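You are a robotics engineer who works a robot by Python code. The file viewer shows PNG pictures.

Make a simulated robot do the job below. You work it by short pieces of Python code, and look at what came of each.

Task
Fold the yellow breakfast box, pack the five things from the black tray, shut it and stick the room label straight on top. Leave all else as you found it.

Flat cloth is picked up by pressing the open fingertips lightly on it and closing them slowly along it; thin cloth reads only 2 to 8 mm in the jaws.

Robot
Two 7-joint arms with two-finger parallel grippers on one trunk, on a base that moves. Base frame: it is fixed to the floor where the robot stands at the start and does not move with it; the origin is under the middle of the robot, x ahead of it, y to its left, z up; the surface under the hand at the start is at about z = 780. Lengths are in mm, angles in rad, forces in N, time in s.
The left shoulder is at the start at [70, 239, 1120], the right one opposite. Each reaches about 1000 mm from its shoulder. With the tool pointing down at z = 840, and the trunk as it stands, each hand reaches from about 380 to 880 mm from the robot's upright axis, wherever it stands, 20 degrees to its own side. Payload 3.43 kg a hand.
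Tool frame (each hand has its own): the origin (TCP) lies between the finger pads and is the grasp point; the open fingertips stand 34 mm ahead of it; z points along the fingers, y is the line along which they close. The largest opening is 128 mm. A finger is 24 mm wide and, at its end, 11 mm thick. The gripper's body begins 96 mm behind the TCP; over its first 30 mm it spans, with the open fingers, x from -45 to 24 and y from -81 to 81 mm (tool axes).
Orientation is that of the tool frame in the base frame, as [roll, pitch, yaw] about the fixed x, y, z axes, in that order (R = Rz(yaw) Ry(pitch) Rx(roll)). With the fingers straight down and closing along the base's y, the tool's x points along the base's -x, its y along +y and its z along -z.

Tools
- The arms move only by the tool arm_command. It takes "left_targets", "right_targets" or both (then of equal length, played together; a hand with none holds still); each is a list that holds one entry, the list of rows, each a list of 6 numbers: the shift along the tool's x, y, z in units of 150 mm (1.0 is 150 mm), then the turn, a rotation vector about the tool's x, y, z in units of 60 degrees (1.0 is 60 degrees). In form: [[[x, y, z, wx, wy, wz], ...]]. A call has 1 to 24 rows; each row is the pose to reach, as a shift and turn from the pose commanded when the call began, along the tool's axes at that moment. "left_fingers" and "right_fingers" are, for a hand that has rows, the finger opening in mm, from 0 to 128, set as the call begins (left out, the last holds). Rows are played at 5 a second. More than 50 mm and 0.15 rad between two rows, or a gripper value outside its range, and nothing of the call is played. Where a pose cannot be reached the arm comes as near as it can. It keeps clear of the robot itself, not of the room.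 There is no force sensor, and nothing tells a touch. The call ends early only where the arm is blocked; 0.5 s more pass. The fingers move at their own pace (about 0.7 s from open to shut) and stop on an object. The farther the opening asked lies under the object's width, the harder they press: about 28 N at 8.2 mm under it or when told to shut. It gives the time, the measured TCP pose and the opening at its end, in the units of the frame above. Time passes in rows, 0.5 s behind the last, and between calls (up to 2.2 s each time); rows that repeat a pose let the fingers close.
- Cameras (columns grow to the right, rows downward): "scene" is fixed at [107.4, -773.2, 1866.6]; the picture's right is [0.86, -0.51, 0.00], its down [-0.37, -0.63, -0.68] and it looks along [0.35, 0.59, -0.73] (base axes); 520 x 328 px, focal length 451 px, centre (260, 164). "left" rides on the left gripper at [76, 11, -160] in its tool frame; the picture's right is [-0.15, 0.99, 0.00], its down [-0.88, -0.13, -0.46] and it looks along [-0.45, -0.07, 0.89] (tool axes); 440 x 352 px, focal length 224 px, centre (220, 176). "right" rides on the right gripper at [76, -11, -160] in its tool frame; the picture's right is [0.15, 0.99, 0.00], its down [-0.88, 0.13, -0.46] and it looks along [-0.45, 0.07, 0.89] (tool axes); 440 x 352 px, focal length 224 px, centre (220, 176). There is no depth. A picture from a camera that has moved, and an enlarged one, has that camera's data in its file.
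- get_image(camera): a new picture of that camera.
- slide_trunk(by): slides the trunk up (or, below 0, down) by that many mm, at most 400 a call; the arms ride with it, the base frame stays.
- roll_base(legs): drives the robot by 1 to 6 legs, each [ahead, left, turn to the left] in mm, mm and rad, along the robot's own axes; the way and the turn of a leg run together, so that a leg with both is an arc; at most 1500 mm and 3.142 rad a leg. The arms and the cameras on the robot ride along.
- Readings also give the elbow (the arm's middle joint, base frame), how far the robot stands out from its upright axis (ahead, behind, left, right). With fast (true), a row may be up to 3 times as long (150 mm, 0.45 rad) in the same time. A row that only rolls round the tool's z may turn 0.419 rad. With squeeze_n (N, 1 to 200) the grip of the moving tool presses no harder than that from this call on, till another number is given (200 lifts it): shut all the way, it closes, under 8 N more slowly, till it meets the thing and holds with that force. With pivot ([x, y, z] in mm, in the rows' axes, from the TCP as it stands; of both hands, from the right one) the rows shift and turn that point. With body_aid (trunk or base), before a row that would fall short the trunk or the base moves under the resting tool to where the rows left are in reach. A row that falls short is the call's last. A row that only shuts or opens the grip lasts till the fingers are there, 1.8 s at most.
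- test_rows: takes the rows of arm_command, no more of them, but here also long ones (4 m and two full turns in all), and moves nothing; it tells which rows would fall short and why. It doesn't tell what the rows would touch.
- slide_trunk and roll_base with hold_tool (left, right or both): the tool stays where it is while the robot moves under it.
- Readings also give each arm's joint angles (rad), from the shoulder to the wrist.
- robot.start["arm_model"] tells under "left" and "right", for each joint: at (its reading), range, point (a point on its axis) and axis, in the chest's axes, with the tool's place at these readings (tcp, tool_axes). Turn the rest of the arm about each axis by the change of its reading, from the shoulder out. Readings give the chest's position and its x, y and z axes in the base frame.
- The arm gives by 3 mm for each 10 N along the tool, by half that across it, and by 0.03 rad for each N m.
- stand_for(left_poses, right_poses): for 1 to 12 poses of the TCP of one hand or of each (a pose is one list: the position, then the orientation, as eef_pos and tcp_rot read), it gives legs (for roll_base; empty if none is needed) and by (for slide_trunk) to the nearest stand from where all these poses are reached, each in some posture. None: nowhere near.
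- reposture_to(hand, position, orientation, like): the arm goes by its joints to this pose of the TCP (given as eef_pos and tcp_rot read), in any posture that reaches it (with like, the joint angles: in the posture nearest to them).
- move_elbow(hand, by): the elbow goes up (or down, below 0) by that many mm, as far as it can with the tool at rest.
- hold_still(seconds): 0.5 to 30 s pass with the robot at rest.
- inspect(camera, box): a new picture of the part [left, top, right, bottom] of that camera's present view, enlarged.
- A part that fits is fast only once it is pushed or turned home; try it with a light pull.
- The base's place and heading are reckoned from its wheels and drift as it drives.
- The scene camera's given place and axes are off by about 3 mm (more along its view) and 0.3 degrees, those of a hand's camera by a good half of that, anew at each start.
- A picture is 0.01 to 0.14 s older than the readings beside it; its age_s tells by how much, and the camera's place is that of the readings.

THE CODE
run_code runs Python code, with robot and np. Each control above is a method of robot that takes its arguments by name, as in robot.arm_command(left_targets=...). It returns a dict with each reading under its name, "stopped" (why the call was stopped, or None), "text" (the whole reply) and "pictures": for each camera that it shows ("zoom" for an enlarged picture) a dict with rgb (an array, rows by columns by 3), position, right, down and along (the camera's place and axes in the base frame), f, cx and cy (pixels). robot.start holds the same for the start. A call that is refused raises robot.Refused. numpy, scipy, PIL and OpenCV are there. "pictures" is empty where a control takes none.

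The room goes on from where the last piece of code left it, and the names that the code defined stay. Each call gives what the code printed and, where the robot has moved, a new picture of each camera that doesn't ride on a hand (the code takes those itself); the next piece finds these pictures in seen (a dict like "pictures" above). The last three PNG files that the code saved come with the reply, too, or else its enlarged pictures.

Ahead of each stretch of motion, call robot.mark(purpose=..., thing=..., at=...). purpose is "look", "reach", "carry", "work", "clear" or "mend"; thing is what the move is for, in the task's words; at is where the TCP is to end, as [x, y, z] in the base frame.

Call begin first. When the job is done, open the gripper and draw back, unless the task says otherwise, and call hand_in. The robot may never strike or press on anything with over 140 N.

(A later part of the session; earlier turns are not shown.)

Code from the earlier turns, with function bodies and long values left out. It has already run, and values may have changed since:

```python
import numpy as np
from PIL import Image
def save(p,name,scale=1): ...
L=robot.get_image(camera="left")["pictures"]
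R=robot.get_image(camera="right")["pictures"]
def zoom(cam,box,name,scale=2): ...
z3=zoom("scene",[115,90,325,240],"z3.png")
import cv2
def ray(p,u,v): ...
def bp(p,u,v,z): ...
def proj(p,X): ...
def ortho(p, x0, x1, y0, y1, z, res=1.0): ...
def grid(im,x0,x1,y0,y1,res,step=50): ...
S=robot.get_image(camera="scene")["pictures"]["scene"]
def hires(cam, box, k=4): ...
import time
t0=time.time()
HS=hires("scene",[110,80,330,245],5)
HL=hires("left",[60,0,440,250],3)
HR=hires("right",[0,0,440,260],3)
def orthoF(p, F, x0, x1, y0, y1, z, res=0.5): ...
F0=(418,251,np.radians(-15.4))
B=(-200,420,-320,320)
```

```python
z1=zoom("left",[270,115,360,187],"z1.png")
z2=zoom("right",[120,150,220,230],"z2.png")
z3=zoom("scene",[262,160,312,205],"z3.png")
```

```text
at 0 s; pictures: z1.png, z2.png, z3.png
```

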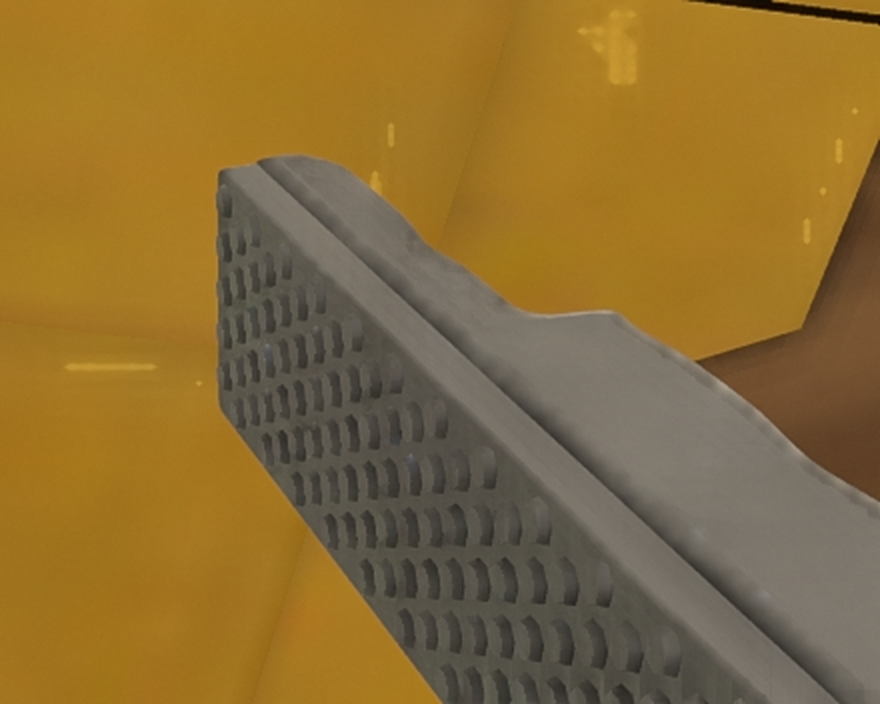

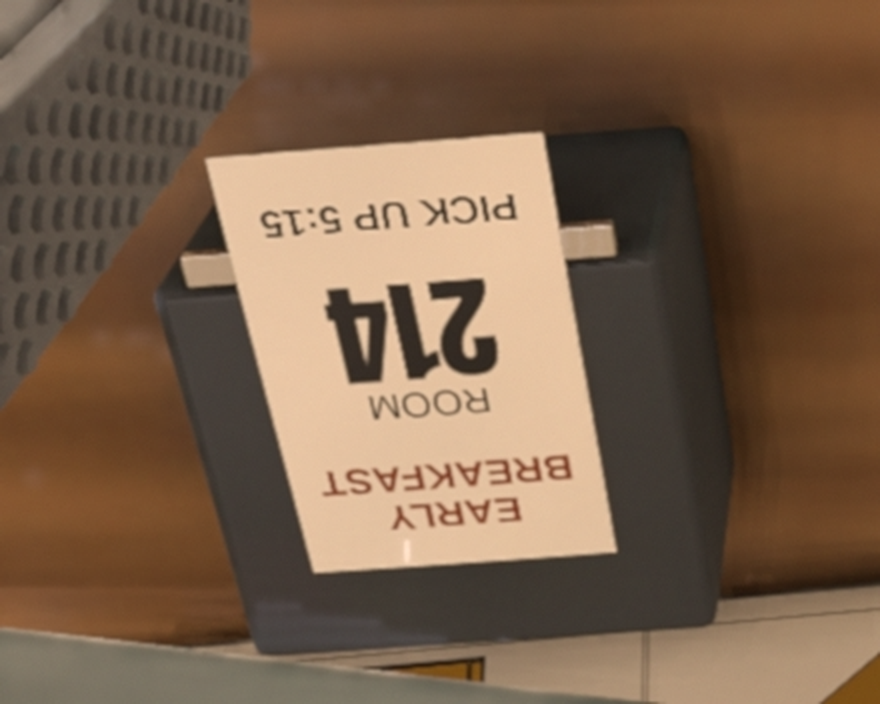

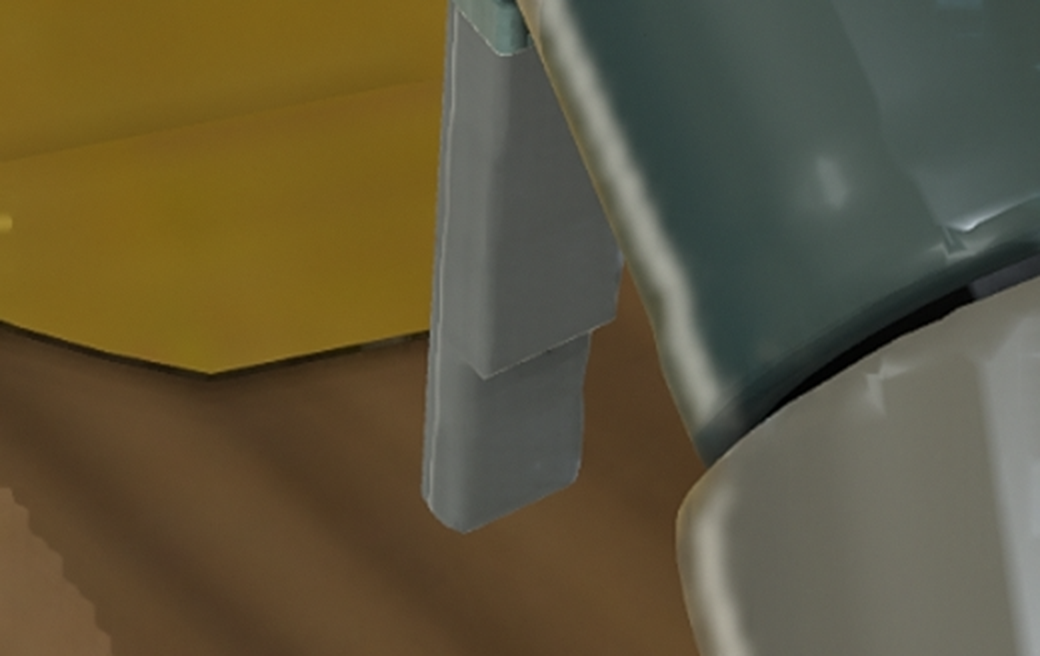

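```python
HA=hires("scene",[0,0,520,328],3)
B=(-400,1200,-800,1600)
Image.fromarray(grid(ortho(HA,*B,780,1.6),*B,1.6,100)).save("z1.png")
Image.fromarray(HA["rgb"]).save("z2.png")
```

```text
at 0 s; pictures: z1.png, z2.png
```

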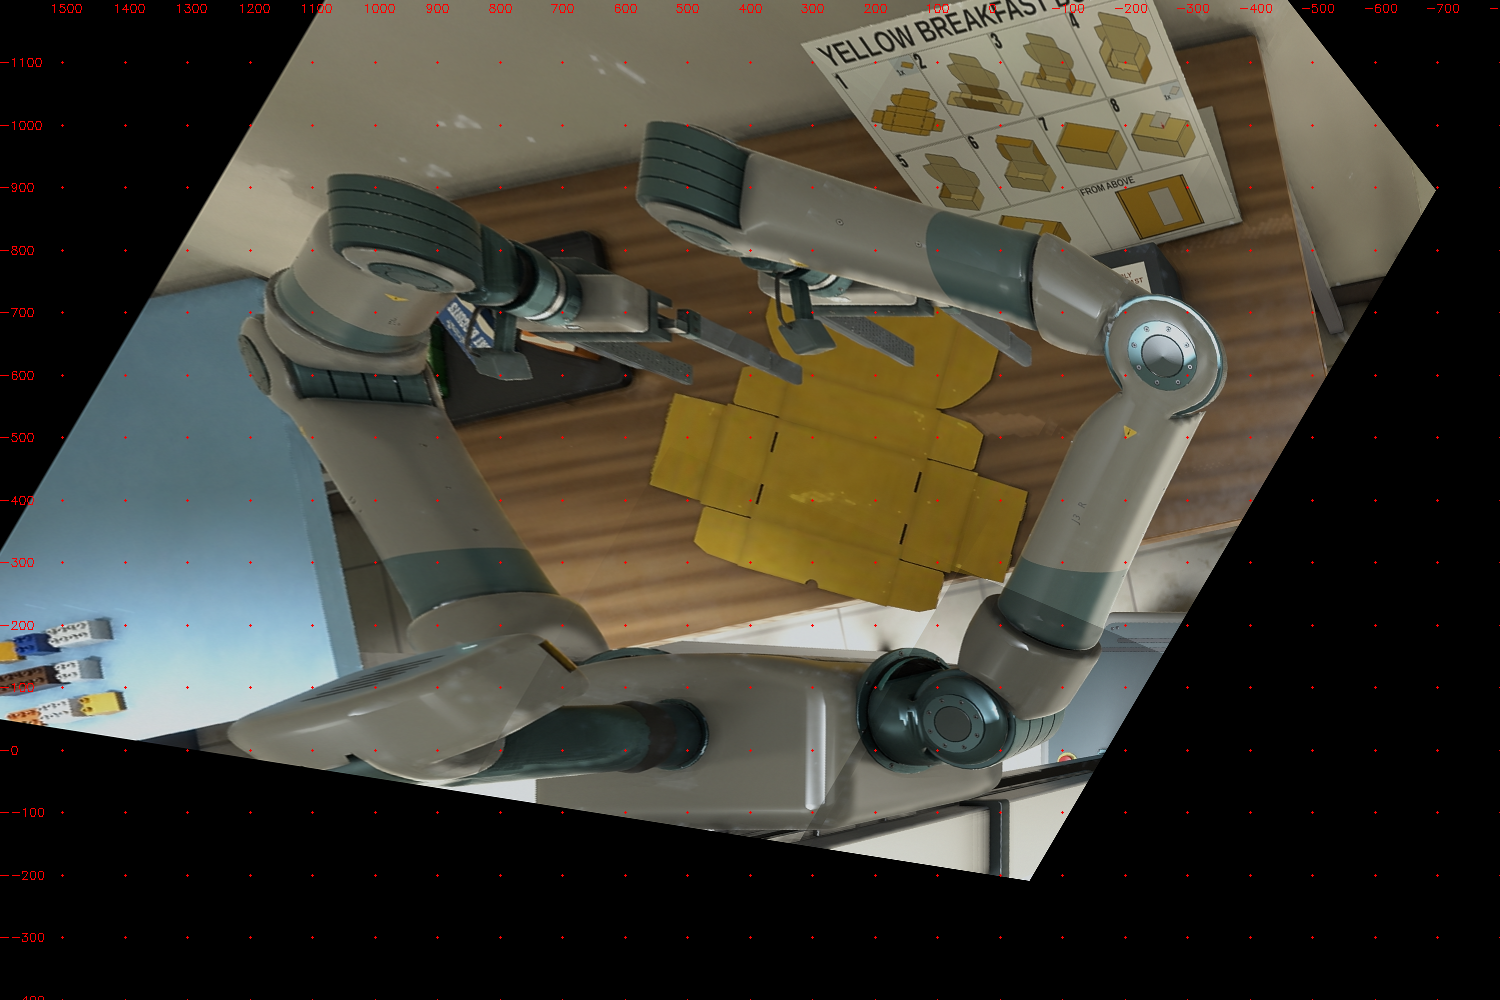

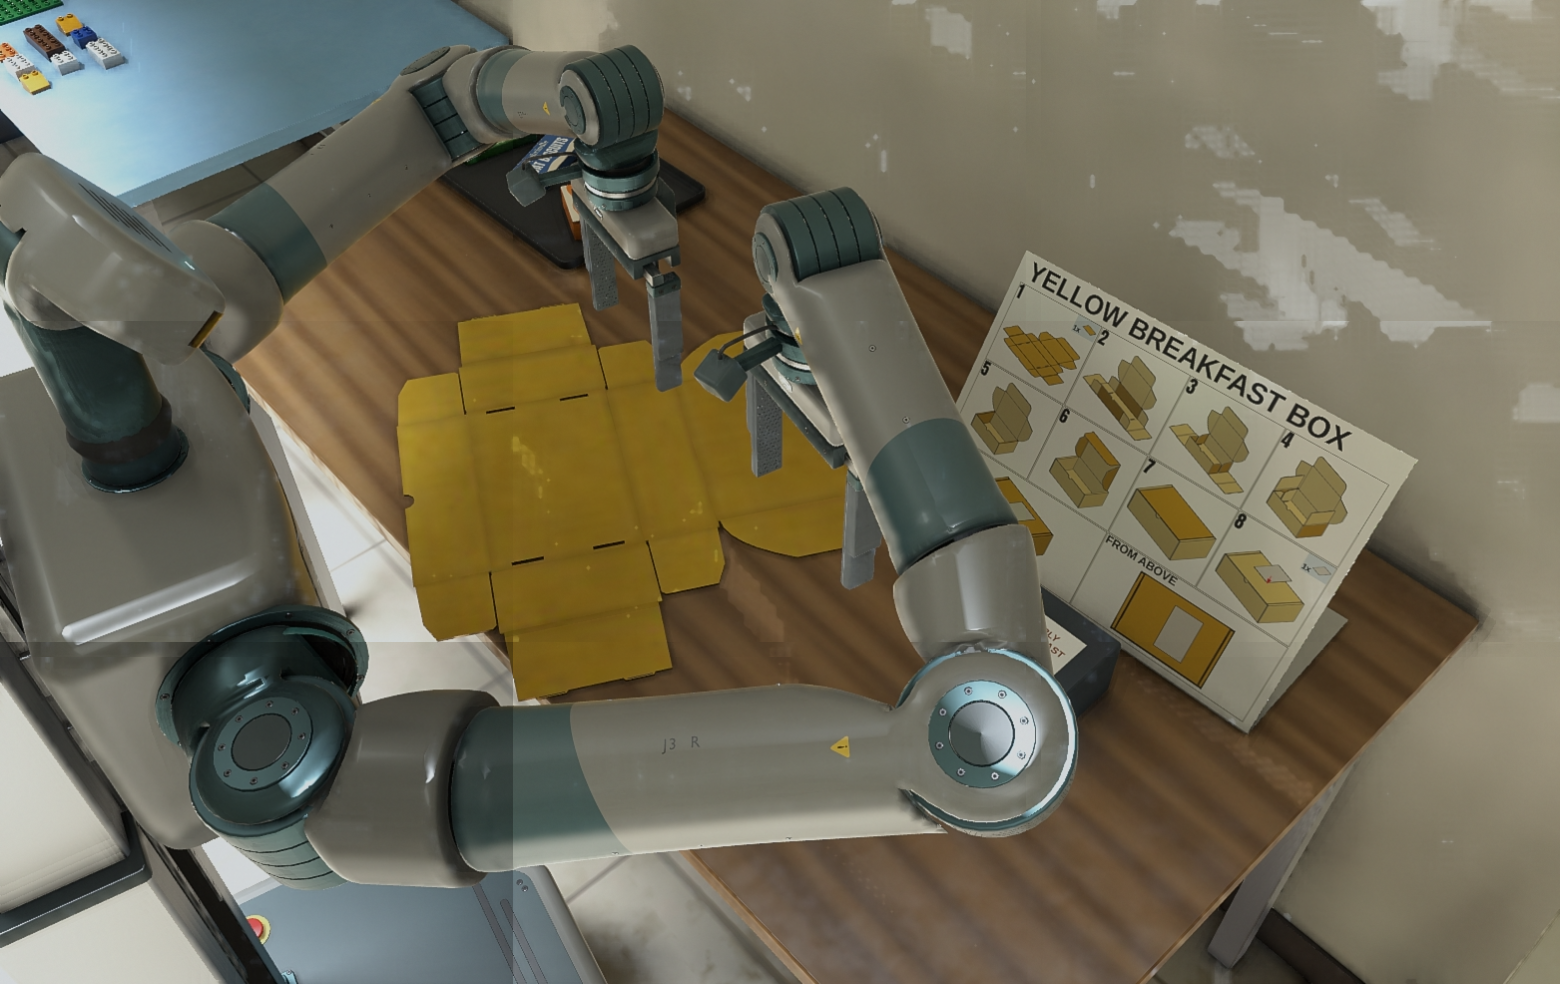

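```python
from scipy.spatial.transform import Rotation as Rot, Slerp
from scipy.optimize import least_squares
AM=robot.start["arm_model"]
def rv(a): return Rot.from_rotvec(a).as_matrix()
def rod(ax,t):
    x,y,z=ax; K=np.array([[0,-z,y],[z,0,-x],[-y,x,0]]); return np.eye(3)+np.sin(t)*K+(1-np.cos(t))*K@K
MOD={}
for h in AM:
    m=AM[h]; ax=np.array(m["axis"],float); ax/=np.linalg.norm(ax,axis=1)[:,None]
    T=np.array(m["tool_axes"],float).T; U,_,V=np.linalg.svd(T)
    MOD[h]=dict(at=np.array(m["at"]),rng=np.array(m["range"]),pt=np.array(m["point"],float),ax=ax,tcp=np.array(m["tcp"],float),R=U@V)
def fk(h,q,full=False):
    m=MOD[h]; Rr=np.eye(3); t=np.zeros(3); pts=[]; axs=[]
    for i in range(7):
        pts.append(Rr@m["pt"][i]+t); axs.append(Rr@m["ax"][i])
        Q=rod(m["ax"][i],q[i]-m["at"][i])
        t=t+Rr@(m["pt"][i]-Q@m["pt"][i]); Rr=Rr@Q
    p=Rr@m["tcp"]+t
    return (p,Rr@m["R"],np.array(pts),np.array(axs)) if full else (p,Rr@m["R"])
def ik(h,p,Rt,q0=None,it=60,mid=0.15):
    m=MOD[h]; q=np.array(m["at"] if q0 is None else q0,float); lo,hi=m["rng"].T
    for k in range(it):
        pp,RR,pts,axs=fk(h,q,True)
        e=np.r_[(p-pp)/300,Rot.from_matrix(Rt@RR.T).as_rotvec()]
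        J=np.vstack([np.cross(axs,pp-pts).T/300,axs.T])
        Ji=J.T@np.linalg.inv(J@J.T+1e-3*np.eye(6))
        g=np.clip((lo+0.35)-q,0,None)-np.clip(q-(hi-0.35),0,None)
        dq=Ji@e+((np.eye(7)-Ji@J)@g*mid*3 if k<it-10 else 0)
        n=np.abs(dq).max()
        if n>0.3: dq*=0.3/n
        q=np.clip(q+dq,lo,hi)
        if n<1e-4: break
    pp,RR,pts,axs=fk(h,q,True)
    return q,np.linalg.norm(p-pp),Rot.from_matrix(Rt@RR.T).magnitude(),np.minimum(q-lo,hi-q).min(),pts
RD=np.diag([-1.,1,-1])
def Rx(d): return rod((1,0,0),np.radians(d))
def Ry(d): return rod((0,1,0),np.radians(d))
def Rz(d): return rod((0,0,1),np.radians(d))
# check sense: Rx(+a)@RD points the fingers toward +v ; Ry(-a)@RD points them toward +u
print((Rx(30)@RD)[:,2],(Ry(-30)@RD)[:,2])
def tip2tcp(tip,Rt,off=(0,0,34)): return np.array(tip,float)-Rt@np.array(off,float)
keys={
 "front0":("right",(-155,-105,-5),Ry(-35)@RD),
 "front0b":("right",(-155,-105,-5),Rz(25)@Ry(-40)@RD),
 "front1":("right",(-50,-105,55),Ry(-35)@RD),
 "dust0":("right",(250,-166,0),RD),
 "dust1":("right",(250,-150,25),Rx(55)@RD),
 "dust2":("right",(200,-140,120),Ry(-45)@Rx(75)@RD),
 "dust3":("right",(82,-140,170),Ry(-90)@Rx(85)@RD),
 "dust4":("right",(10,-140,150),Ry(-115)@Rx(85)@RD),
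 "earb":("right",(95,-180,45),Rx(45)@RD),
 "earf":("right",(-95,-180,45),Rx(45)@RD),
 "side0":("right",(0,-230,0),RD),
 "side1":("right",(0,-250,60),Rx(45)@RD),
 "side2":("right",(0,-60,130),RD),
 "side3":("right",(0,-122,10),RD),
 "hold":("left",(0,70,0),Rx(-15)@RD),
 "hold2":("left",(0,70,0),Ry(-30)@Rx(-15)@RD),
}
for D,zc in ((540,1119),(560,1119),(560,1220),(600,1119),(520,1220)):
    print("D",D,"zc",zc)
    for k,(h,tip,Rt) in keys.items():
        p=tip2tcp(tip,Rt)+np.array([D-7,0,780-zc])
        q,ep,er,mg,pts=ik(h,p,Rt)
        print("  %-8s ep %.1f er %.3f marg %.2f"%(k,ep,er,mg),np.round(q,2),"elbow",np.round(pts[3]+[7,0,zc]))
```

```text
-3.  ] elbow [ 375. -355.  837.]
  dust3    ep 0.3 er 1.057 marg 0.00 [ 0.59  0.06  0.39  1.62 -1.54  1.89 -3.  ] elbow [ 335. -279.  782.]
  dust4    ep 9.6 er 1.427 marg 0.00 [ 0.48 -0.07  0.56  1.81 -1.51  2.01 -3.  ] elbow [ 297. -228.  754.]
  earb     ep 0.0 er 0.000 marg 0.41 [ 1.08  0.86 -1.1   1.59 -1.23  1.21 -2.6 ] elbow [ 346. -545.  993.]
  earf     ep 0.0 er 0.000 marg 0.30 [ 0.95  1.21 -1.15  2.22 -1.32  0.95 -2.35] elbow [ 227. -629. 1026.]
  side0    ep 0.0 er 0.000 marg 0.41 [ 1.32  0.81 -1.44  2.01 -1.74  1.6  -1.96] elbow [ 382. -529. 1047.]
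  side1    ep 0.0 er 0.000 marg 0.37 [ 1.02  1.15 -1.1   1.85 -1.12  1.15 -2.63] elbow [ 252. -619. 1028.]
  side2    ep 0.0 er 0.000 marg 0.35 [ 1.63  0.43 -1.49  1.9  -1.48  1.66 -1.67] elbow [ 474. -390. 1148.]
  side3    ep 0.0 er 0.000 marg 0.39 [ 1.38  0.58 -1.49  1.96 -1.73  1.61 -1.77] elbow [ 443. -446. 1051.]
  hold     ep 0.0 er 0.000 marg 0.46 [ 1.14  0.58 -1.22  1.97 -1.79  1.54 -1.84] elbow [419. 449. 975.]
  hold2    ep 0.0 er 0.000 marg 0.18 [ 1.05  0.65 -1.34  2.34 -2.45  1.5  -1.65] elbow [390. 473. 948.]
D 560 zc 1119
  front0   ep 65.3 er 0.176 marg 0.00 [ 1.66  0.19 -2.28  2.51 -2.49  1.73 -0.52] elbow [ 498. -294. 1139.]
  front0b  ep 107.2 er 0.273 marg 0.00 [ 1.43  0.62 -2.18  2.51 -2.86  1.62 -1.31] elbow [ 431. -466. 1051.]
  front1   ep 0.0 er 0.000 marg 0.03 [ 1.59  0.5  -1.85  2.49 -2.32  1.66 -1.12] elbow [ 463. -419. 1122.]
  dust0    ep 0.0 er 0.000 marg 0.33 [ 1.44  0.19 -1.44  0.67 -1.73  1.53 -2.67] elbow [ 496. -290. 1068.]
  dust1    ep 0.4 er 0.230 marg 0.00 [ 1.24  0.26 -0.64  0.33 -1.5   1.58 -3.  ] elbow [ 477. -331. 1008.]
  dust2    ep 0.2 er 0.555 marg 0.00 [ 0.79  0.27  0.01  1.15 -1.57  1.58 -3.  ] elbow [ 389. -354.  853.]
  dust3    ep 0.3 er 1.097 marg 0.00 [ 0.62  0.09  0.36  1.55 -1.54  1.86 -3.  ] elbow [ 345. -287.  791.]
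  dust4    ep 0.4 er 1.460 marg 0.00 [ 0.5  -0.04  0.52  1.76 -1.53  2.   -3.  ] elbow [ 304. -240.  758.]
  earb     ep 0.0 er 0.000 marg 0.37 [ 1.1   0.82 -1.09  1.51 -1.22  1.24 -2.63] elbow [ 359. -533.  992.]
  earf     ep 0.0 er 0.000 marg 0.36 [ 0.96  1.17 -1.14  2.16 -1.3   0.98 -2.37] elbow [ 239. -623. 1020.]
  side0    ep 0.0 er 0.000 marg 0.41 [ 1.33  0.79 -1.44  1.94 -1.74  1.59 -2.01] elbow [ 388. -521. 1048.]
  side1    ep 0.0 er 0.000 marg 0.36 [ 1.04  1.11 -1.09  1.79 -1.12  1.18 -2.65] elbow [ 267. -610. 1023.]
  side2    ep 0.0 er 0.000 marg 0.35 [ 1.63  0.42 -1.49  1.83 -1.49  1.66 -1.73] elbow [ 475. -386. 1148.]
  side3    ep 0.0 er 0.000 marg 0.40 [ 1.38  0.56 -1.48  1.89 -1.72  1.61 -1.82] elbow [ 446. -440. 1052.]
  hold     ep 0.0 er 0.000 marg 0.47 [ 1.15  0.56 -1.22  1.9  -1.78  1.54 -1.89] elbow [423. 442. 977.]
  hold2    ep 0.0 er 0.000 marg 0.23 [ 1.06  0.64 -1.33  2.28 -2.43  1.47 -1.69] elbow [392. 471. 950.]
D 560 zc 1220
  front0   ep 0.0 er 0.000 marg 0.02 [ 1.36  0.25 -2.35  2.5  -2.77  1.77 -0.68] elbow [ 479. -325. 1113.]
  front0b  ep 69.6 er 0.306 marg 0.00 [ 0.82  0.76 -1.78  2.51 -2.86  1.52 -1.75] elbow [ 311. -511.  989.]
  front1   ep 0.0 er 0.000 marg 0.13 [ 1.38  0.5  -1.97  2.39 -2.6   1.62 -1.13] elbow [ 454. -418. 1138.]
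  dust0    ep 0.0 er 0.000 marg 0.21 [ 1.32  0.1  -1.5   0.45 -1.72  1.38 -2.79] elbow [ 490. -250. 1120.]
  dust1    ep 24.9 er 0.434 marg 0.00 [ 1.18  0.21 -0.79  0.14 -1.35  1.49 -3.  ] elbow [ 474. -306. 1082.]
  dust2    ep 0.3 er 0.804 marg 0.00 [ 0.74  0.26 -0.02  0.95 -1.56  1.55 -3.  ] elbow [ 376. -348.  937.]
  dust3    ep 0.4 er 1.354 marg 0.00 [ 0.52  0.11  0.32  1.39 -1.55  1.82 -3.  ] elbow [ 310. -297.  867.]
  dust4    ep 0.0 er 0.000 marg 0.10 [ 1.31  0.93 -2.05  1.58 -2.71 -0.98 -2.9 ] elbow [ 340. -565. 1135.]
  earb     ep 0.0 er 0.000 marg 0.24 [ 0.88  0.73 -0.95  1.39 -1.36  1.25 -2.76] elbow [ 345. -506. 1023.]
  earf     ep 0.0 er 0.000 marg 0.47 [ 0.83  1.12 -1.24  2.04 -1.38  0.84 -2.52] elbow [ 238. -612. 1084.]
  side0    ep 0.0 er 0.000 marg 0.55 [ 1.18  0.76 -1.5   1.85 -1.89  1.46 -2.04] elbow [ 380. -513. 1098.]
  side1    ep 0.0 er 0.000 marg 0.25 [ 0.74  1.01 -0.91  1.69 -1.26  1.18 -2.76] elbow [ 257. -589. 1052.]
  side2    ep 0.0 er 0.000 marg 0.38 [ 1.43  0.42 -1.49  1.84 -1.69  1.62 -1.74] elbow [ 472. -386. 1166.]
  side3    ep 0.0 er 0.000 marg 0.51 [ 1.23  0.55 -1.54  1.82 -1.89  1.5  -1.86] elbow [ 434. -434. 1095.]
  hold     ep 0.0 er 0.000 marg 0.59 [ 1.01  0.55 -1.28  1.81 -1.93  1.42 -1.98] elbow [ 400.  438. 1026.]
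  hold2    ep 0.0 er 0.000 marg 0.23 [ 0.94  0.65 -1.46  2.15 -2.63  1.29 -1.69] elbow [ 367.  472. 1011.]
D 600 zc 1119
  front0   ep 31.4 er 0.082 marg 0.00 [ 1.63  0.32 -2.19  2.51 -2.49  1.67 -0.74] elbow [ 488. -348. 1126.]
  front0b  ep 64.2 er 0.151 marg 0.00 [ 1.16  0.75 -1.76  2.51 -2.82  1.56 -1.67] elbow [ 377. -508.  981.]
  front1   ep 0.0 er 0.000 marg 0.13 [ 1.49  0.55 -1.71  2.38 -2.33  1.66 -1.31] elbow [ 453. -437. 1088.]
  dust0    ep 17.7 er 0.013 marg 0.15 [ 1.46  0.05 -1.46  0.33 -1.71  1.5  -2.85] elbow [ 500. -230. 1077.]
  dust1    ep 39.7 er 0.266 marg 0.08 [ 1.25  0.29 -0.83  0.4  -1.32  1.52 -2.92] elbow [ 475. -340. 1009.]
  dust2    ep 0.3 er 0.676 marg 0.00 [ 0.91  0.27 -0.04  0.91 -1.56  1.57 -3.  ] elbow [ 421. -350.  894.]
  dust3    ep 0.3 er 1.183 marg 0.00 [ 0.69  0.12  0.3   1.39 -1.55  1.81 -3.  ] elbow [ 368. -301.  814.]
  dust4    ep 0.4 er 1.535 marg 0.00 [ 0.55  0.02  0.45  1.62 -1.54  1.93 -3.  ] elbow [ 322. -263.  771.]
  earb     ep 0.0 er 0.000 marg 0.31 [ 1.1   0.72 -1.    1.33 -1.27  1.34 -2.69] elbow [ 384. -500.  981.]
  earf     ep 0.0 er 0.000 marg 0.48 [ 0.99  1.1  -1.12  2.04 -1.27  1.03 -2.42] elbow [ 264. -608. 1011.]
  side0    ep 0.0 er 0.000 marg 0.41 [ 1.34  0.74 -1.43  1.8  -1.74  1.59 -2.1 ] elbow [ 403. -505. 1048.]
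  side1    ep 0.0 er 0.000 marg 0.33 [ 1.03  1.01 -1.03  1.65 -1.15  1.27 -2.67] elbow [ 296. -588. 1007.]
  side2    ep 0.0 er 0.000 marg 0.35 [ 1.63  0.4  -1.5   1.69 -1.5   1.66 -1.84] elbow [ 479. -374. 1148.]
  side3    ep 0.0 er 0.000 marg 0.40 [ 1.38  0.53 -1.47  1.75 -1.72  1.61 -1.92] elbow [ 453. -427. 1053.]
  hold     ep 0.0 er 0.000 marg 0.47 [ 1.17  0.53 -1.21  1.76 -1.77  1.54 -1.99] elbow [433. 428. 981.]
  hold2    ep 0.0 er 0.000 marg 0.35 [ 1.07  0.63 -1.3   2.16 -2.39  1.41 -1.77] elbow [398. 466. 954.]
D 520 zc 1220
  front0   ep 16.7 er 0.046 marg 0.00 [ 1.35  0.12 -2.46  2.51 -2.75  1.86 -0.48] elbow [ 485. -270. 1105.]
  front0b  ep 69.9 er 0.357 marg 0.00 [ 1.36  0.3  -2.57  2.51 -2.86  1.73 -0.91] elbow [ 472. -349. 1108.]
  front1   ep 0.0 er 0.000 marg 0.03 [ 1.48  0.4  -2.14  2.48 -2.6   1.65 -0.91] elbow [ 474. -381. 1168.]
  dust0    ep 0.0 er 0.000 marg 0.46 [ 1.28  0.28 -1.46  0.87 -1.8   1.42 -2.55] elbow [ 477. -326. 1107.]
  dust1    ep 0.2 er 0.238 marg 0.00 [ 1.01  0.3  -0.57  0.53 -1.54  1.5  -3.  ] elbow [ 439. -351. 1026.]
  dust2    ep 0.2 er 0.702 marg 0.00 [ 0.62  0.26  0.03  1.17 -1.56  1.56 -3.  ] elbow [ 339. -351.  903.]
  dust3    ep 0.4 er 1.287 marg 0.00 [ 0.44  0.07  0.38  1.54 -1.54  1.87 -3.  ] elbow [ 282. -283.  848.]
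  dust4    ep 0.0 er 0.000 marg 0.07 [ 1.27  1.   -2.01  1.71 -2.74 -0.91 -2.93] elbow [ 312. -585. 1132.]
  earb     ep 0.0 er 0.000 marg 0.30 [ 0.88  0.83 -1.05  1.55 -1.31  1.14 -2.7 ] elbow [ 322. -538. 1038.]
  earf     ep 0.0 er 0.000 marg 0.36 [ 0.8   1.18 -1.27  2.15 -1.43  0.78 -2.48] elbow [ 216. -624. 1095.]
  side0    ep 0.0 er 0.000 marg 0.53 [ 1.16  0.81 -1.52  1.98 -1.92  1.46 -1.96] elbow [ 366. -527. 1097.]
  side1    ep 0.0 er 0.000 marg 0.26 [ 0.73  1.11 -0.98  1.82 -1.23  1.08 -2.74] elbow [ 230. -611. 1073.]
  side2    ep 0.0 er 0.000 marg 0.38 [ 1.42  0.44 -1.5   1.97 -1.69  1.62 -1.63] elbow [ 469. -394. 1166.]
  side3    ep 0.0 er 0.000 marg 0.50 [ 1.22  0.58 -1.56  1.95 -1.91  1.51 -1.76] elbow [ 426. -446. 1092.]
  hold     ep 0.0 er 0.000 marg 0.57 [ 0.98  0.59 -1.3   1.94 -1.96  1.42 -1.89] elbow [ 389.  451. 1021.]
  hold2    ep 0.0 er 0.000 marg 0.17 [ 0.91  0.66 -1.5   2.26 -2.69  1.35 -1.61] elbow [ 358.  477. 1004.]
at 0 s; pictures: none, as the robot has not moved
```

```python
def Rh(yaw=0,out=0,back=0):
    # yaw about the vertical first, then lean (out>0: fingers point to +v; back>0: fingers point to +u)
    return Ry(-back)@Rx(out)@Rz(yaw)@RD
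print(Rh(90)[:,0].round(2),Rh(90)[:,1].round(2))
def fingertcp(tip,Rt,ypad): return np.array(tip,float)-Rt@np.array([0,ypad,34.])
seq=[("front0",(-160,-114,-15),Rh(90,0,15),64),
("front1",(-135,-114,42),Rh(90,0,15),64),
("front2",(-55,-114,54),Rh(90,0,15),64),
("dust0",(245,-188,0),Rh(180),20),
("dust1",(245,-160,30),Rx(55)@Rh(180),20),
("dust2",(200,-150,120),Ry(-45)@Rx(75)@Rh(180),3),
("dust3",(82,-150,165),Ry(-90)@Rx(80)@Rh(180),3),
("dust4",(10,-150,150),Ry(-115)@Rx(80)@Rh(180),3),
("earb",(95,-180,45),Rx(45)@Rh(90),0),
("earf",(-95,-180,45),Rx(45)@Rh(90),0),
("side0",(0,-295,0),Rh(0),-30),
("side1",(0,-250,60),Rx(45)@Rh(0),-30),
("side2",(0,-60,130),Rx(30)@Rh(0),-20),
("side3",(0,-122,10),RD,0)]
for D,zc in ((545,1119),(545,1170),(530,1170)):
    print("D",D,"zc",zc); q=None
    for k,tip,Rt,yp in seq:
        p=fingertcp(tip,Rt,yp)+np.array([D-7,0,780-zc])
        q0=MOD["right"]["at"].copy()
        if k.startswith("dust"): q0[6]=0.5
        q,ep,er,mg,pts=ik("right",p,Rt,q0)
        print("  %-7s %.0f %.2f m%.2f"%(k,ep,er,mg),np.round(q,1),np.round(pts[3]+[7,0,zc]))
```

```text
[-0. -1.  0.] [-1.  0.  0.]
D 545 zc 1119
  front0  0 0.00 m0.08 [ 1.7  0.5 -2.   2.4 -2.   1.3 -2.7] [ 460. -421. 1158.]
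  front1  0 0.00 m0.13 [ 1.9  0.5 -2.   2.4 -1.8  1.3 -2.8] [ 446. -428. 1216.]
  front2  0 0.02 m0.00 [ 2.1  0.4 -2.3  2.2 -1.7  1.  -3. ] [ 432. -390. 1300.]
  dust0   0 0.00 m0.47 [ 1.4  0.3 -1.5  0.9 -1.7  1.5  0.6] [ 490. -324. 1066.]
  dust1   0 0.00 m0.59 [ 1.2  0.4 -1.1  0.7 -1.1  1.4  0.1] [ 454. -399. 1003.]
  dust2   0 0.00 m0.91 [ 0.9  0.7 -0.8  1.2 -0.8  1.1 -0.6] [ 366. -490.  930.]
  dust3   0 0.00 m0.83 [ 0.6  0.9 -0.6  1.7 -0.7  0.9 -1.3] [ 270. -550.  899.]
  dust4   0 0.00 m0.66 [ 0.4  0.9 -0.5  1.9 -0.6  0.9 -1.9] [ 210. -570.  883.]
  earb    0 1.10 m0.00 [ 0.8  0.6 -0.5  1.6 -1.6  1.6 -3. ] [ 345. -479.  890.]
  earf    0 0.83 m0.00 [ 0.4  0.8 -0.3  2.2 -1.5  1.5 -3. ] [ 211. -548.  855.]
  side0   0 0.00 m0.42 [ 1.3  0.9 -1.4  2.  -1.7  1.6 -2. ] [ 362. -549. 1049.]
  side1   0 0.00 m0.46 [ 1.1  1.1 -1.1  1.9 -1.1  1.2 -2.5] [ 267. -611. 1029.]
  side2   0 0.00 m0.52 [ 1.4  0.7 -1.2  2.  -1.5  1.4 -1.8] [ 424. -479. 1059.]
  side3   0 0.00 m0.40 [ 1.4  0.6 -1.5  1.9 -1.7  1.6 -1.8] [ 444. -445. 1051.]
D 545 zc 1170
  front0  0 0.00 m0.13 [ 1.6  0.5 -2.1  2.4 -2.2  1.3 -2.7] [ 466. -412. 1175.]
  front1  0 0.00 m0.15 [ 1.8  0.5 -2.1  2.4 -2.   1.2 -2.7] [ 458. -410. 1253.]
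  front2  0 0.00 m0.07 [ 2.   0.4 -2.3  2.1 -1.8  0.9 -2.9] [ 450. -379. 1320.]
  dust0   0 0.00 m0.53 [ 1.4  0.3 -1.5  0.8 -1.7  1.5  0.5] [ 487. -314. 1089.]
  dust1   0 0.00 m0.53 [ 1.2  0.4 -1.1  0.6 -1.1  1.4 -0. ] [ 456. -377. 1036.]
  dust2   0 0.00 m0.89 [ 0.9  0.6 -0.8  1.1 -0.8  1.1 -0.7] [ 362. -478.  962.]
  dust3   0 0.00 m0.90 [ 0.6  0.8 -0.6  1.6 -0.7  0.9 -1.4] [ 263. -540.  930.]
  dust4   0 0.00 m0.74 [ 0.4  0.9 -0.6  1.8 -0.6  0.9 -2. ] [ 203. -557.  913.]
  earb    0 1.19 m0.00 [ 0.7  0.6 -0.6  1.5 -1.6  1.5 -3. ] [ 332. -483.  931.]
  earf    0 0.94 m0.00 [ 0.4  1.  -0.5  2.2 -1.5  1.3 -3. ] [ 197. -584.  946.]
  side0   0 0.00 m0.49 [ 1.2  0.9 -1.5  2.  -1.8  1.5 -2.1] [ 358. -546. 1076.]
  side1   0 0.00 m0.38 [ 1.   1.1 -1.1  1.8 -1.2  1.1 -2.6] [ 264. -608. 1062.]
  side2   0 0.00 m0.52 [ 1.3  0.7 -1.2  2.  -1.6  1.3 -1.9] [ 416. -482. 1081.]
  side3   0 0.00 m0.45 [ 1.3  0.6 -1.5  1.9 -1.8  1.6 -1.8] [ 438. -443. 1072.]
D 530 zc 1170
  front0  0 0.00 m0.09 [ 1.6  0.5 -2.   2.4 -2.2  1.4 -2.7] [ 462. -418. 1151.]
  front1  0 0.00 m0.11 [ 1.8  0.5 -2.   2.4 -2.   1.3 -2.7] [ 459. -418. 1229.]
  front2  0 0.00 m0.12 [ 2.   0.4 -2.3  2.2 -1.9  0.9 -2.9] [ 450. -381. 1318.]
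  dust0   0 0.00 m0.53 [ 1.4  0.3 -1.5  0.9 -1.8  1.5  0.6] [ 483. -334. 1087.]
  dust1   0 0.00 m0.64 [ 1.2  0.5 -1.1  0.7 -1.1  1.4  0. ] [ 442. -404. 1026.]
  dust2   0 0.00 m0.93 [ 0.9  0.7 -0.8  1.2 -0.8  1.1 -0.7] [ 350. -490.  960.]
  dust3   0 0.00 m0.85 [ 0.6  0.8 -0.6  1.7 -0.7  0.9 -1.5] [ 251. -548.  932.]
  dust4   0 0.00 m0.70 [ 0.3  0.9 -0.6  1.8 -0.6  0.9 -2. ] [ 191. -565.  916.]
  earb    0 1.16 m0.00 [ 0.7  0.7 -0.5  1.6 -1.6  1.5 -3. ] [ 321. -490.  926.]
  earf    0 0.93 m0.00 [ 0.4  1.  -0.6  2.2 -1.5  1.2 -3. ] [ 189. -596.  961.]
  side0   0 0.00 m0.49 [ 1.2  0.9 -1.5  2.  -1.8  1.5 -2. ] [ 352. -551. 1076.]
  side1   0 0.00 m0.39 [ 1.   1.1 -1.1  1.9 -1.2  1.1 -2.6] [ 254. -614. 1066.]
  side2   0 0.00 m0.47 [ 1.3  0.7 -1.2  2.  -1.6  1.3 -1.8] [ 412. -486. 1081.]
  side3   0 0.00 m0.45 [ 1.3  0.6 -1.5  2.  -1.8  1.6 -1.8] [ 435. -447. 1071.]
at 0 s; pictures: none, as the robot has not moved
```

```python
ST=dict(robot.start)
def upd(r):
    for k,v in r.items():
        if k not in("pictures",): ST[k]=v
    return r
def arc_leg(x,y,th):
    x0,y0,t0=ST["robot x, y, heading"]; ph=th-t0
    d=rod((0,0,1),-(t0+ph/2))[:2,:2]@np.array([x-x0,y-y0])/np.sinc(ph/2/np.pi)
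    return [float(d[0]),float(d[1]),float(ph)]
leg=arc_leg(-107.4,395.8,np.radians(-15.4)); print(leg)
robot.mark(purpose="reach",thing="yellow breakfast box",at=[415,418,1039])
r=upd(robot.roll_base(legs=[leg])); print(r["text"])
r=upd(robot.slide_trunk(by=50)); print(r["text"])
```

```text
[-157.23160494976898, 377.50997640621057, -0.27178070480712674]
time_s: 2.9
left_eef_pos: [422.7, 408.6, 1038.7]
left_tcp_rot: [-3.141, -0.003, 2.861]
left_opening: 128.2
left_joint angles: [1.555, 0.609, -1.077, 2.059, -1.344, 2.002, -1.644]
left_elbow: [448.5, 708.2, 1128.3]
right_eef_pos: [329.4, 93.3, 1095.1]
right_tcp_rot: [-3.141, -0.002, 2.863]
right_opening: 127.8
right_joint angles: [1.778, 0.648, -1.218, 1.997, -1.206, 1.923, -1.696]
right_elbow: [172.6, -180.4, 1203.5]
trunk travel left (down, up): [-600.0, 340.0]
robot x, y, heading: [-98.0, 387.6, -0.281]
stands out: [547.0, 299.0, 542.0, 551.0]
chest position: [-94.2, 388.8, 1119.3]
chest axes: [[0.9612, -0.2758, -0.0039], [0.2758, 0.9612, -0.0004], [0.0038, -0.0007, 1.0]]
time_s: 4.3
left_eef_pos: [423.0, 408.9, 1086.7]
left_tcp_rot: [-3.141, -0.003, 2.861]
left_opening: 128.2
left_joint angles: [1.55, 0.609, -1.075, 2.061, -1.347, 2.002, -1.646]
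left_elbow: [450.4, 711.7, 1177.3]
right_eef_pos: [330.8, 93.2, 1143.4]
right_tcp_rot: [-3.141, -0.003, 2.863]
right_opening: 127.8
right_joint angles: [1.775, 0.648, -1.218, 1.998, -1.208, 1.923, -1.695]
right_elbow: [172.8, -182.8, 1253.8]
trunk travel left (down, up): [-650.0, 290.0]
robot x, y, heading: [-98.0, 387.6, -0.281]
stands out: [547.0, 299.0, 542.0, 552.0]
chest position: [-94.4, 388.5, 1170.4]
chest axes: [[0.9612, -0.276, -0.0043], [0.276, 0.9612, 0.0], [0.0041, -0.0012, 1.0]]
at 4 s; pictures: scene
```

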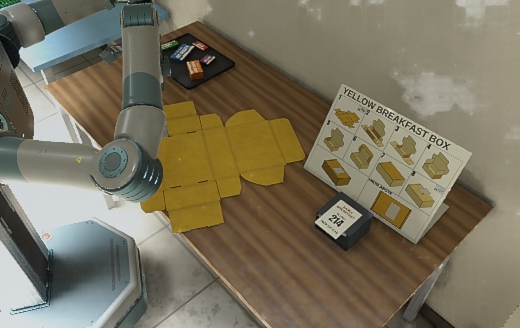

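```python
HL=hires("left",[0,0,440,260],3)
HR=hires("right",[0,0,440,260],3)
HT=hires("scene",[150,28,240,92],6)
HS1=hires("scene",[130,95,320,240],4)
B=(-220,420,-320,320)
for n,p in (("z1.png",HL),("z2.png",HR)):
    Image.fromarray(grid(orthoF(p,F0,*B,782,0.6),*B,0.6)).save(n)
save(HT,"z3.png",2.5)
```

```text
at 4 s; pictures: z1.png, z2.png, z3.png
```

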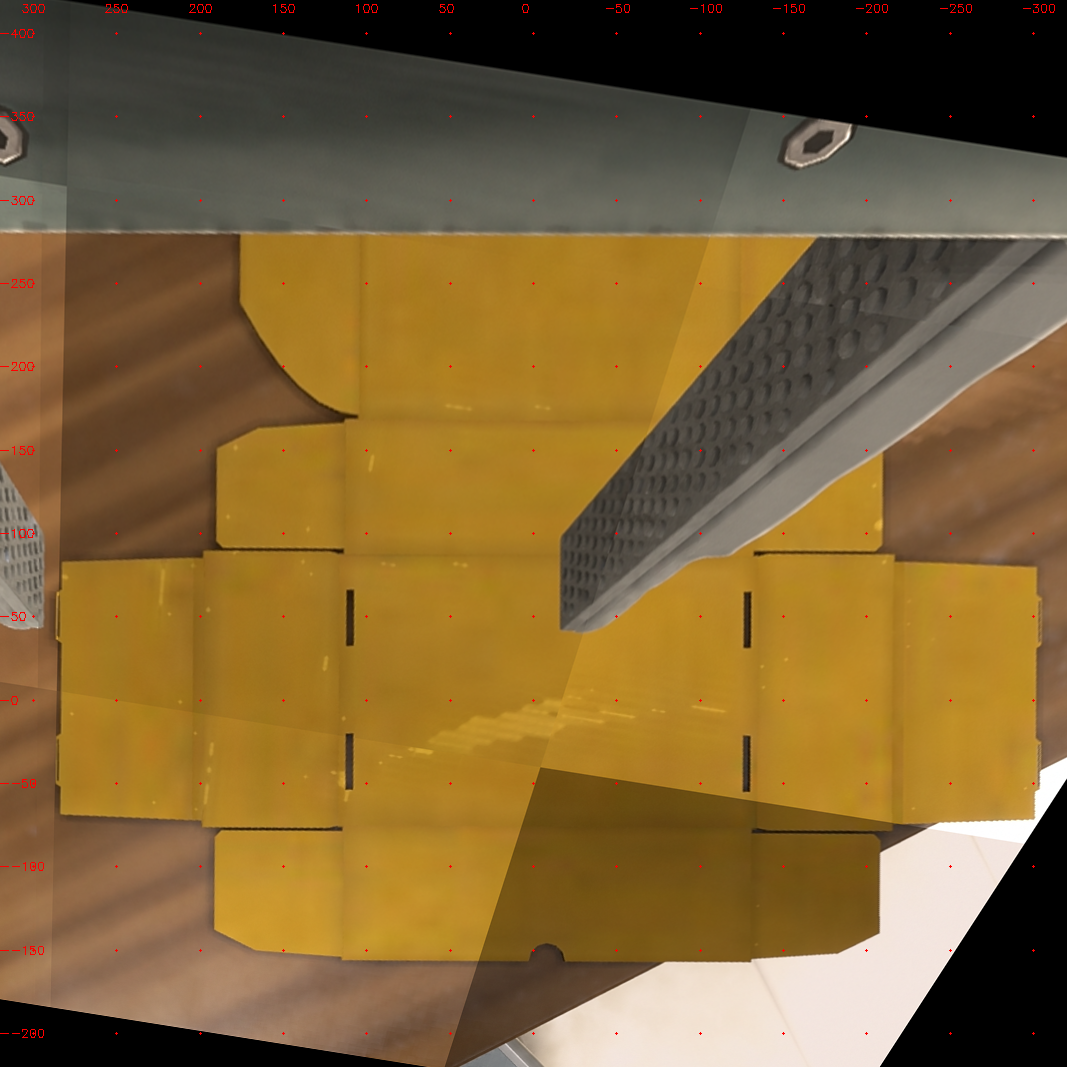

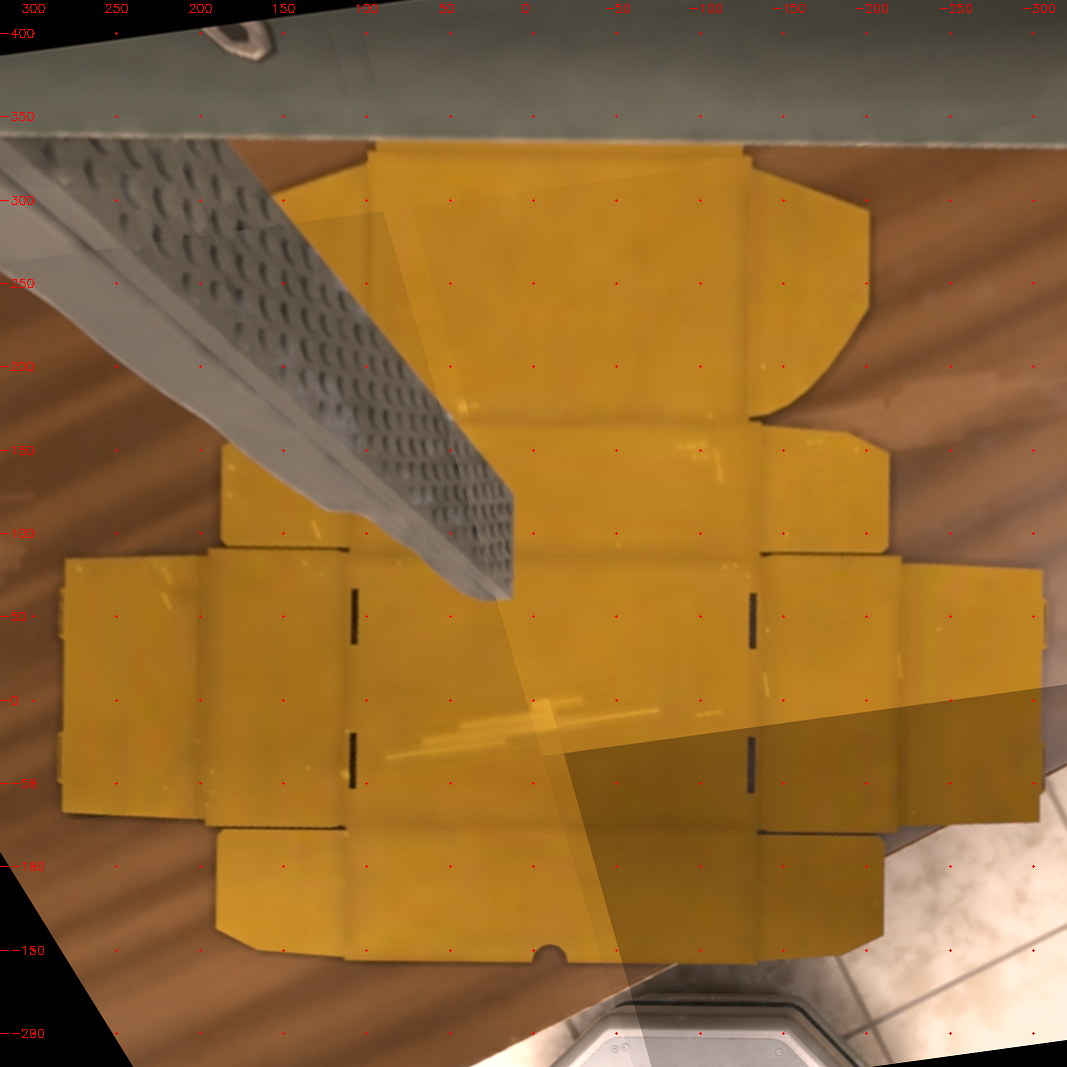

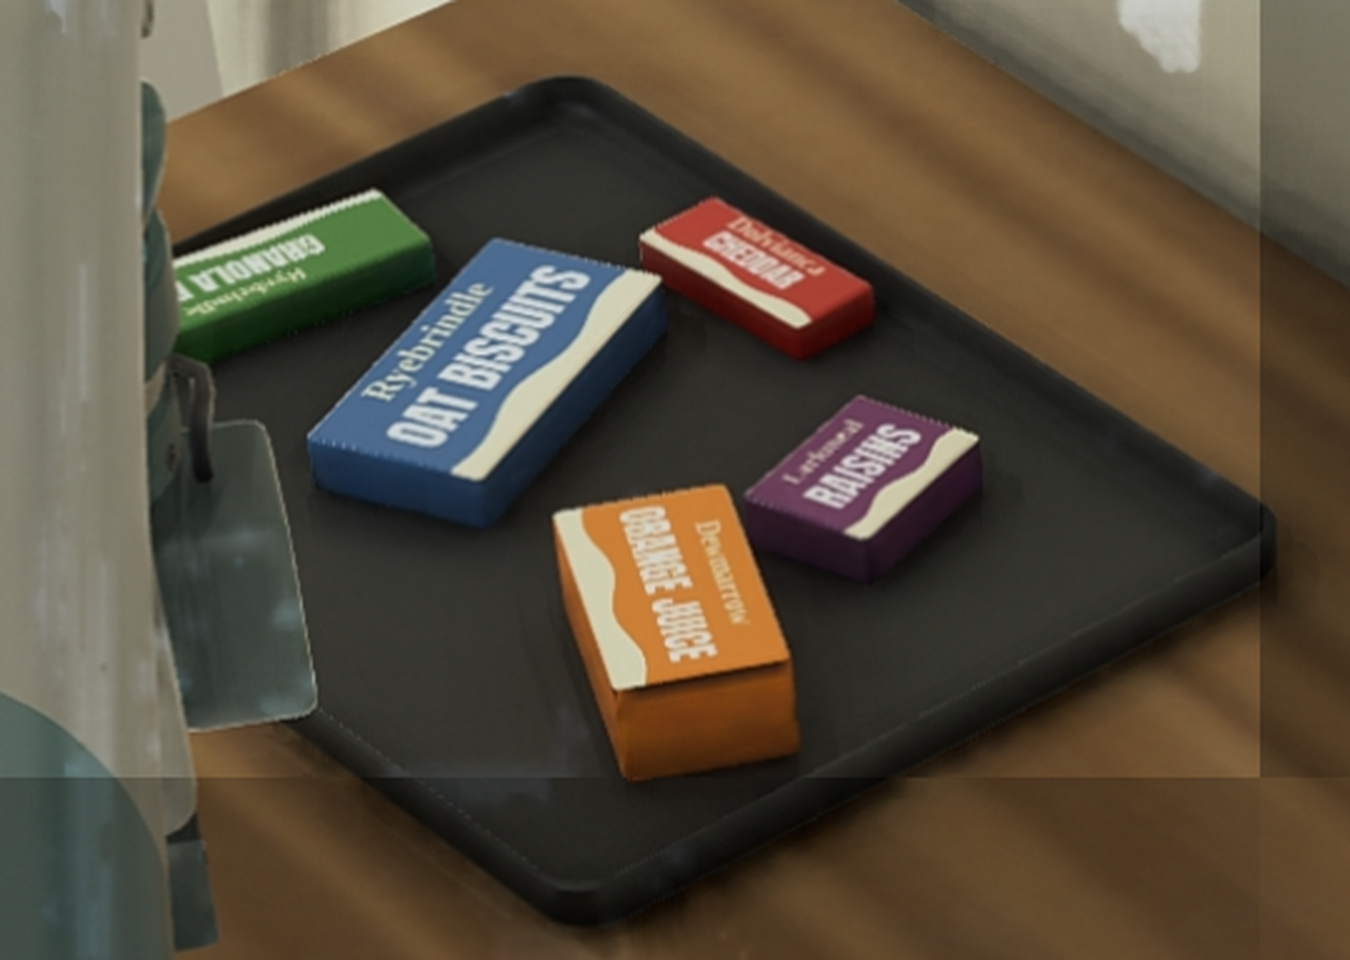

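```python
c=rod((0,0,1),F0[2])@np.array([5.6,-10.4,0])
FB=[F0[0]+c[0],F0[1]+c[1],np.radians(-15.85)]; ZT=780.0
def B2W(p): return np.array([FB[0],FB[1],ZT])+rod((0,0,1),FB[2])@np.asarray(p,float)
def W2B(p): return rod((0,0,1),-FB[2])@(np.asarray(p,float)-np.array([FB[0],FB[1],ZT]))
def meas(h): return np.array(ST[h+"_eef_pos"],float),Rot.from_euler("xyz",ST[h+"_tcp_rot"]).as_matrix()
CMD={h:meas(h) for h in("left","right")}
def pose(tip,Rb,off=(0,0,34)):
    Rw=rod((0,0,1),FB[2])@Rb
    return B2W(tip)-Rw@np.asarray(off,float),Rw
def inbox(P,off=(0,0,34)):
    return W2B(P[0]+P[1]@np.asarray(off,float)),rod((0,0,1),-FB[2])@P[1]
def ang(A,B_): return Rot.from_matrix(A.T@B_).magnitude()
def lerp(A,B_,t,off=(0,0,34)):
    off=np.asarray(off,float)
    Rr=A[1]@rv(t*Rot.from_matrix(A[1].T@B_[1]).as_rotvec())
    return (1-t)*(A[0]+A[1]@off)+t*(B_[0]+B_[1]@off)-Rr@off,Rr
def dense(ws,blend=0.0,n=40):
    # polyline through poses, corners rounded (blend = share of each leg, up to .5)
    out=[ws[0]]; cur=ws[0]
    for i in range(1,len(ws)):
        if i<len(ws)-1 and blend>0:
            a=lerp(ws[i],ws[i-1],blend); b=lerp(ws[i],ws[i+1],blend)
            out+=[lerp(cur,a,t) for t in np.linspace(0,1,n)[1:]]
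            out+=[lerp(lerp(a,ws[i],t),lerp(ws[i],b,t),t) for t in np.linspace(0,1,n)[1:]]
            cur=b
        else:
            out+=[lerp(cur,ws[i],t) for t in np.linspace(0,1,n)[1:]]; cur=ws[i]
    return out
def sample(d,v=40,w=0.135,n=None,ease=(1,1)):
    s=np.r_[0,np.cumsum([max(np.linalg.norm(b[0]-a[0])/v,ang(a[1],b[1])/w,1e-9) for a,b in zip(d[:-1],d[1:])])]
    def prof(n):
        st=np.ones(n)
        if n>2:
            if ease[0]: st[0]=0.5
            if ease[1]:
                st[-1]=0.3
                if n>4: st[-2]=0.65
        return st
    if n is None:
        n=1
        while prof(n).sum()<s[-1]-1e-6: n+=1
    st=prof(n); tt=np.cumsum(st)/st.sum()*s[-1]; out=[]
    for t in tt:
        i=min(max(np.searchsorted(s,t),1),len(s)-1)
        out.append(lerp(d[i-1],d[i],min(1,(t-s[i-1])/(s[i]-s[i-1]))))
    return out
def path(h,ws,blend=0.4,start=None,**k): return sample(dense([start or CMD[h]]+list(ws),blend),**k)
def torows(h,ps):
    p0,R0=CMD[h]
    return [[list(map(float,np.r_[R0.T@(p-p0)/150,Rot.from_matrix(R0.T@Rr).as_rotvec()/(np.pi/3)])) for p,Rr in ps]]
def pad(a,n): return list(a)+[a[-1]]*(n-len(a))
def test(left=None,right=None):
    n=max(len(left or[]),len(right or[])); kw={}
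    for h,ps in(("left",left),("right",right)):
        if ps:
            ps=pad(ps,n)
            if n>24: ps=[ps[int(round(i))] for i in np.linspace(0,n-1,24)]
            kw[h+"_targets"]=torows(h,ps)
    r=robot.test_rows(**kw); print("n",n,r["text"][:700]); return r
def report(hs=("left","right")):
    for h in hs:
        m=meas(h); t,Rb=inbox(m); e=rod((0,0,1),-FB[2])@(m[0]-CMD[h][0])
        er=rod((0,0,1),-FB[2])@Rot.from_matrix(m[1]@CMD[h][1].T).as_rotvec()
        print(h,"tip",t.round(1),"meas-cmd",e.round(1),"rot",er.round(3),"open",ST[h+"_opening"],"q",np.round(ST[h+"_joint angles"],2))
LOG=[]
def go(left=None,right=None,lf=None,rf=None,quiet=False,**extra):
    n=max(len(left or[]),len(right or[])); P={h:pad(ps,n) for h,ps in(("left",left),("right",right)) if ps}
    k=int(np.ceil(n/24)); cuts=np.linspace(0,n,k+1).round().astype(int)
    for a,b in zip(cuts[:-1],cuts[1:]):
        kw=dict(extra)
        for h in P: kw[h+"_targets"]=torows(h,P[h][a:b])
        if lf is not None: kw["left_fingers"]=lf
        if rf is not None: kw["right_fingers"]=rf
        r=upd(robot.arm_command(**kw)); LOG.append(r["text"])
        for h in P: CMD[h]=P[h][b-1]
        known=tuple(robot.start.keys())
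        ex=[l for l in r["text"].split("\n") if not l.startswith(known)]
        if ex: print("EXTRA:",ex)
        if r["stopped"]:
            print("STOPPED:",r["stopped"]); break
    if not quiet: report()
    return r
def mark(purpose,thing,P): robot.mark(purpose=purpose,thing=thing,at=[float(round(x,1)) for x in P[0]])
RL=Rh(0,0,25)
holdL=pose((15,75,2-5.5),RL,(12,0,34))
pl=path("left",[pose((15,75,70),RL,(12,0,34)),pose((15,75,10),RL,(12,0,34))],v=35)+[pose((15,75,4),RL,(12,0,34)),holdL]
RF=Rh(-90,0,15); offF=(0,-64,34)
print(RF[:,0].round(2),RF[:,1].round(2))
pr=path("right",[pose((-174,-114,90),RF,offF),pose((-170,-114,-14),RF,offF)],v=38)
print(len(pl),len(pr)); report()
test(left=pl,right=pr)
```

```text
[-0.  1. -0.] [0.97 0.   0.26]
12 16
left tip [-44.1 163.6 272.7] meas-cmd [0. 0. 0.] rot [0. 0. 0.] open 128.2 q [ 1.55  0.61 -1.08  2.06 -1.35  2.   -1.65]
right tip [ -46.6 -165.3  329.4] meas-cmd [0. 0. 0.] rot [0. 0. 0.] open 127.8 q [ 1.78  0.65 -1.22  2.   -1.21  1.92 -1.7 ]
n 16 every row is in reach
at 4 s; pictures: scene
```

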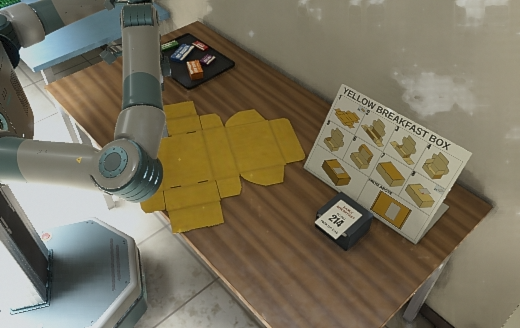

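```python
pl=path("left",[pose((15,75,70),RL,(12,0,34)),pose((15,75,10),RL,(12,0,34))],n=14)+[pose((15,75,3),RL,(12,0,34)),holdL]
mark("reach","yellow breakfast box, front wall",pr[-1])
r=go(left=pl,right=pr,lf=0,rf=128)
print(inbox(meas("left"),(12,0,34))[0].round(1),inbox(meas("right"),offF)[0].round(1))
def snap(scale=2):
    global PL,PR
    PL=robot.get_image(camera="left")["pictures"]["left"]; PR=robot.get_image(camera="right")["pictures"]["right"]
    save(PL,"l.png",scale); save(PR,"r.png",scale)
snap()
```

```text
EXTRA: ["left joints allow a turn about the tool's z of: [2.094, -5.061]", "right joints allow a turn about the tool's z of: [2.967, -3.84]"]
left tip [26.  73.8  8.7] meas-cmd [ 0.1 -1.3  7.1] rot [-0.001 -0.002  0.007] open 0.0 q [ 1.29  0.48 -1.65  2.13 -2.33  1.57 -1.46]
right tip [-109.8 -115.5    5.8] meas-cmd [-1.7 -1.6  3.2] rot [ 0.004 -0.002 -0.001] open 127.8 q [ 1.38  0.57 -1.81  2.44 -2.19  1.56  0.35]
[15.1 73.7  3.6] [-171.6 -115.3  -10.9]
at 9 s; pictures: scene, l.png, r.png
```

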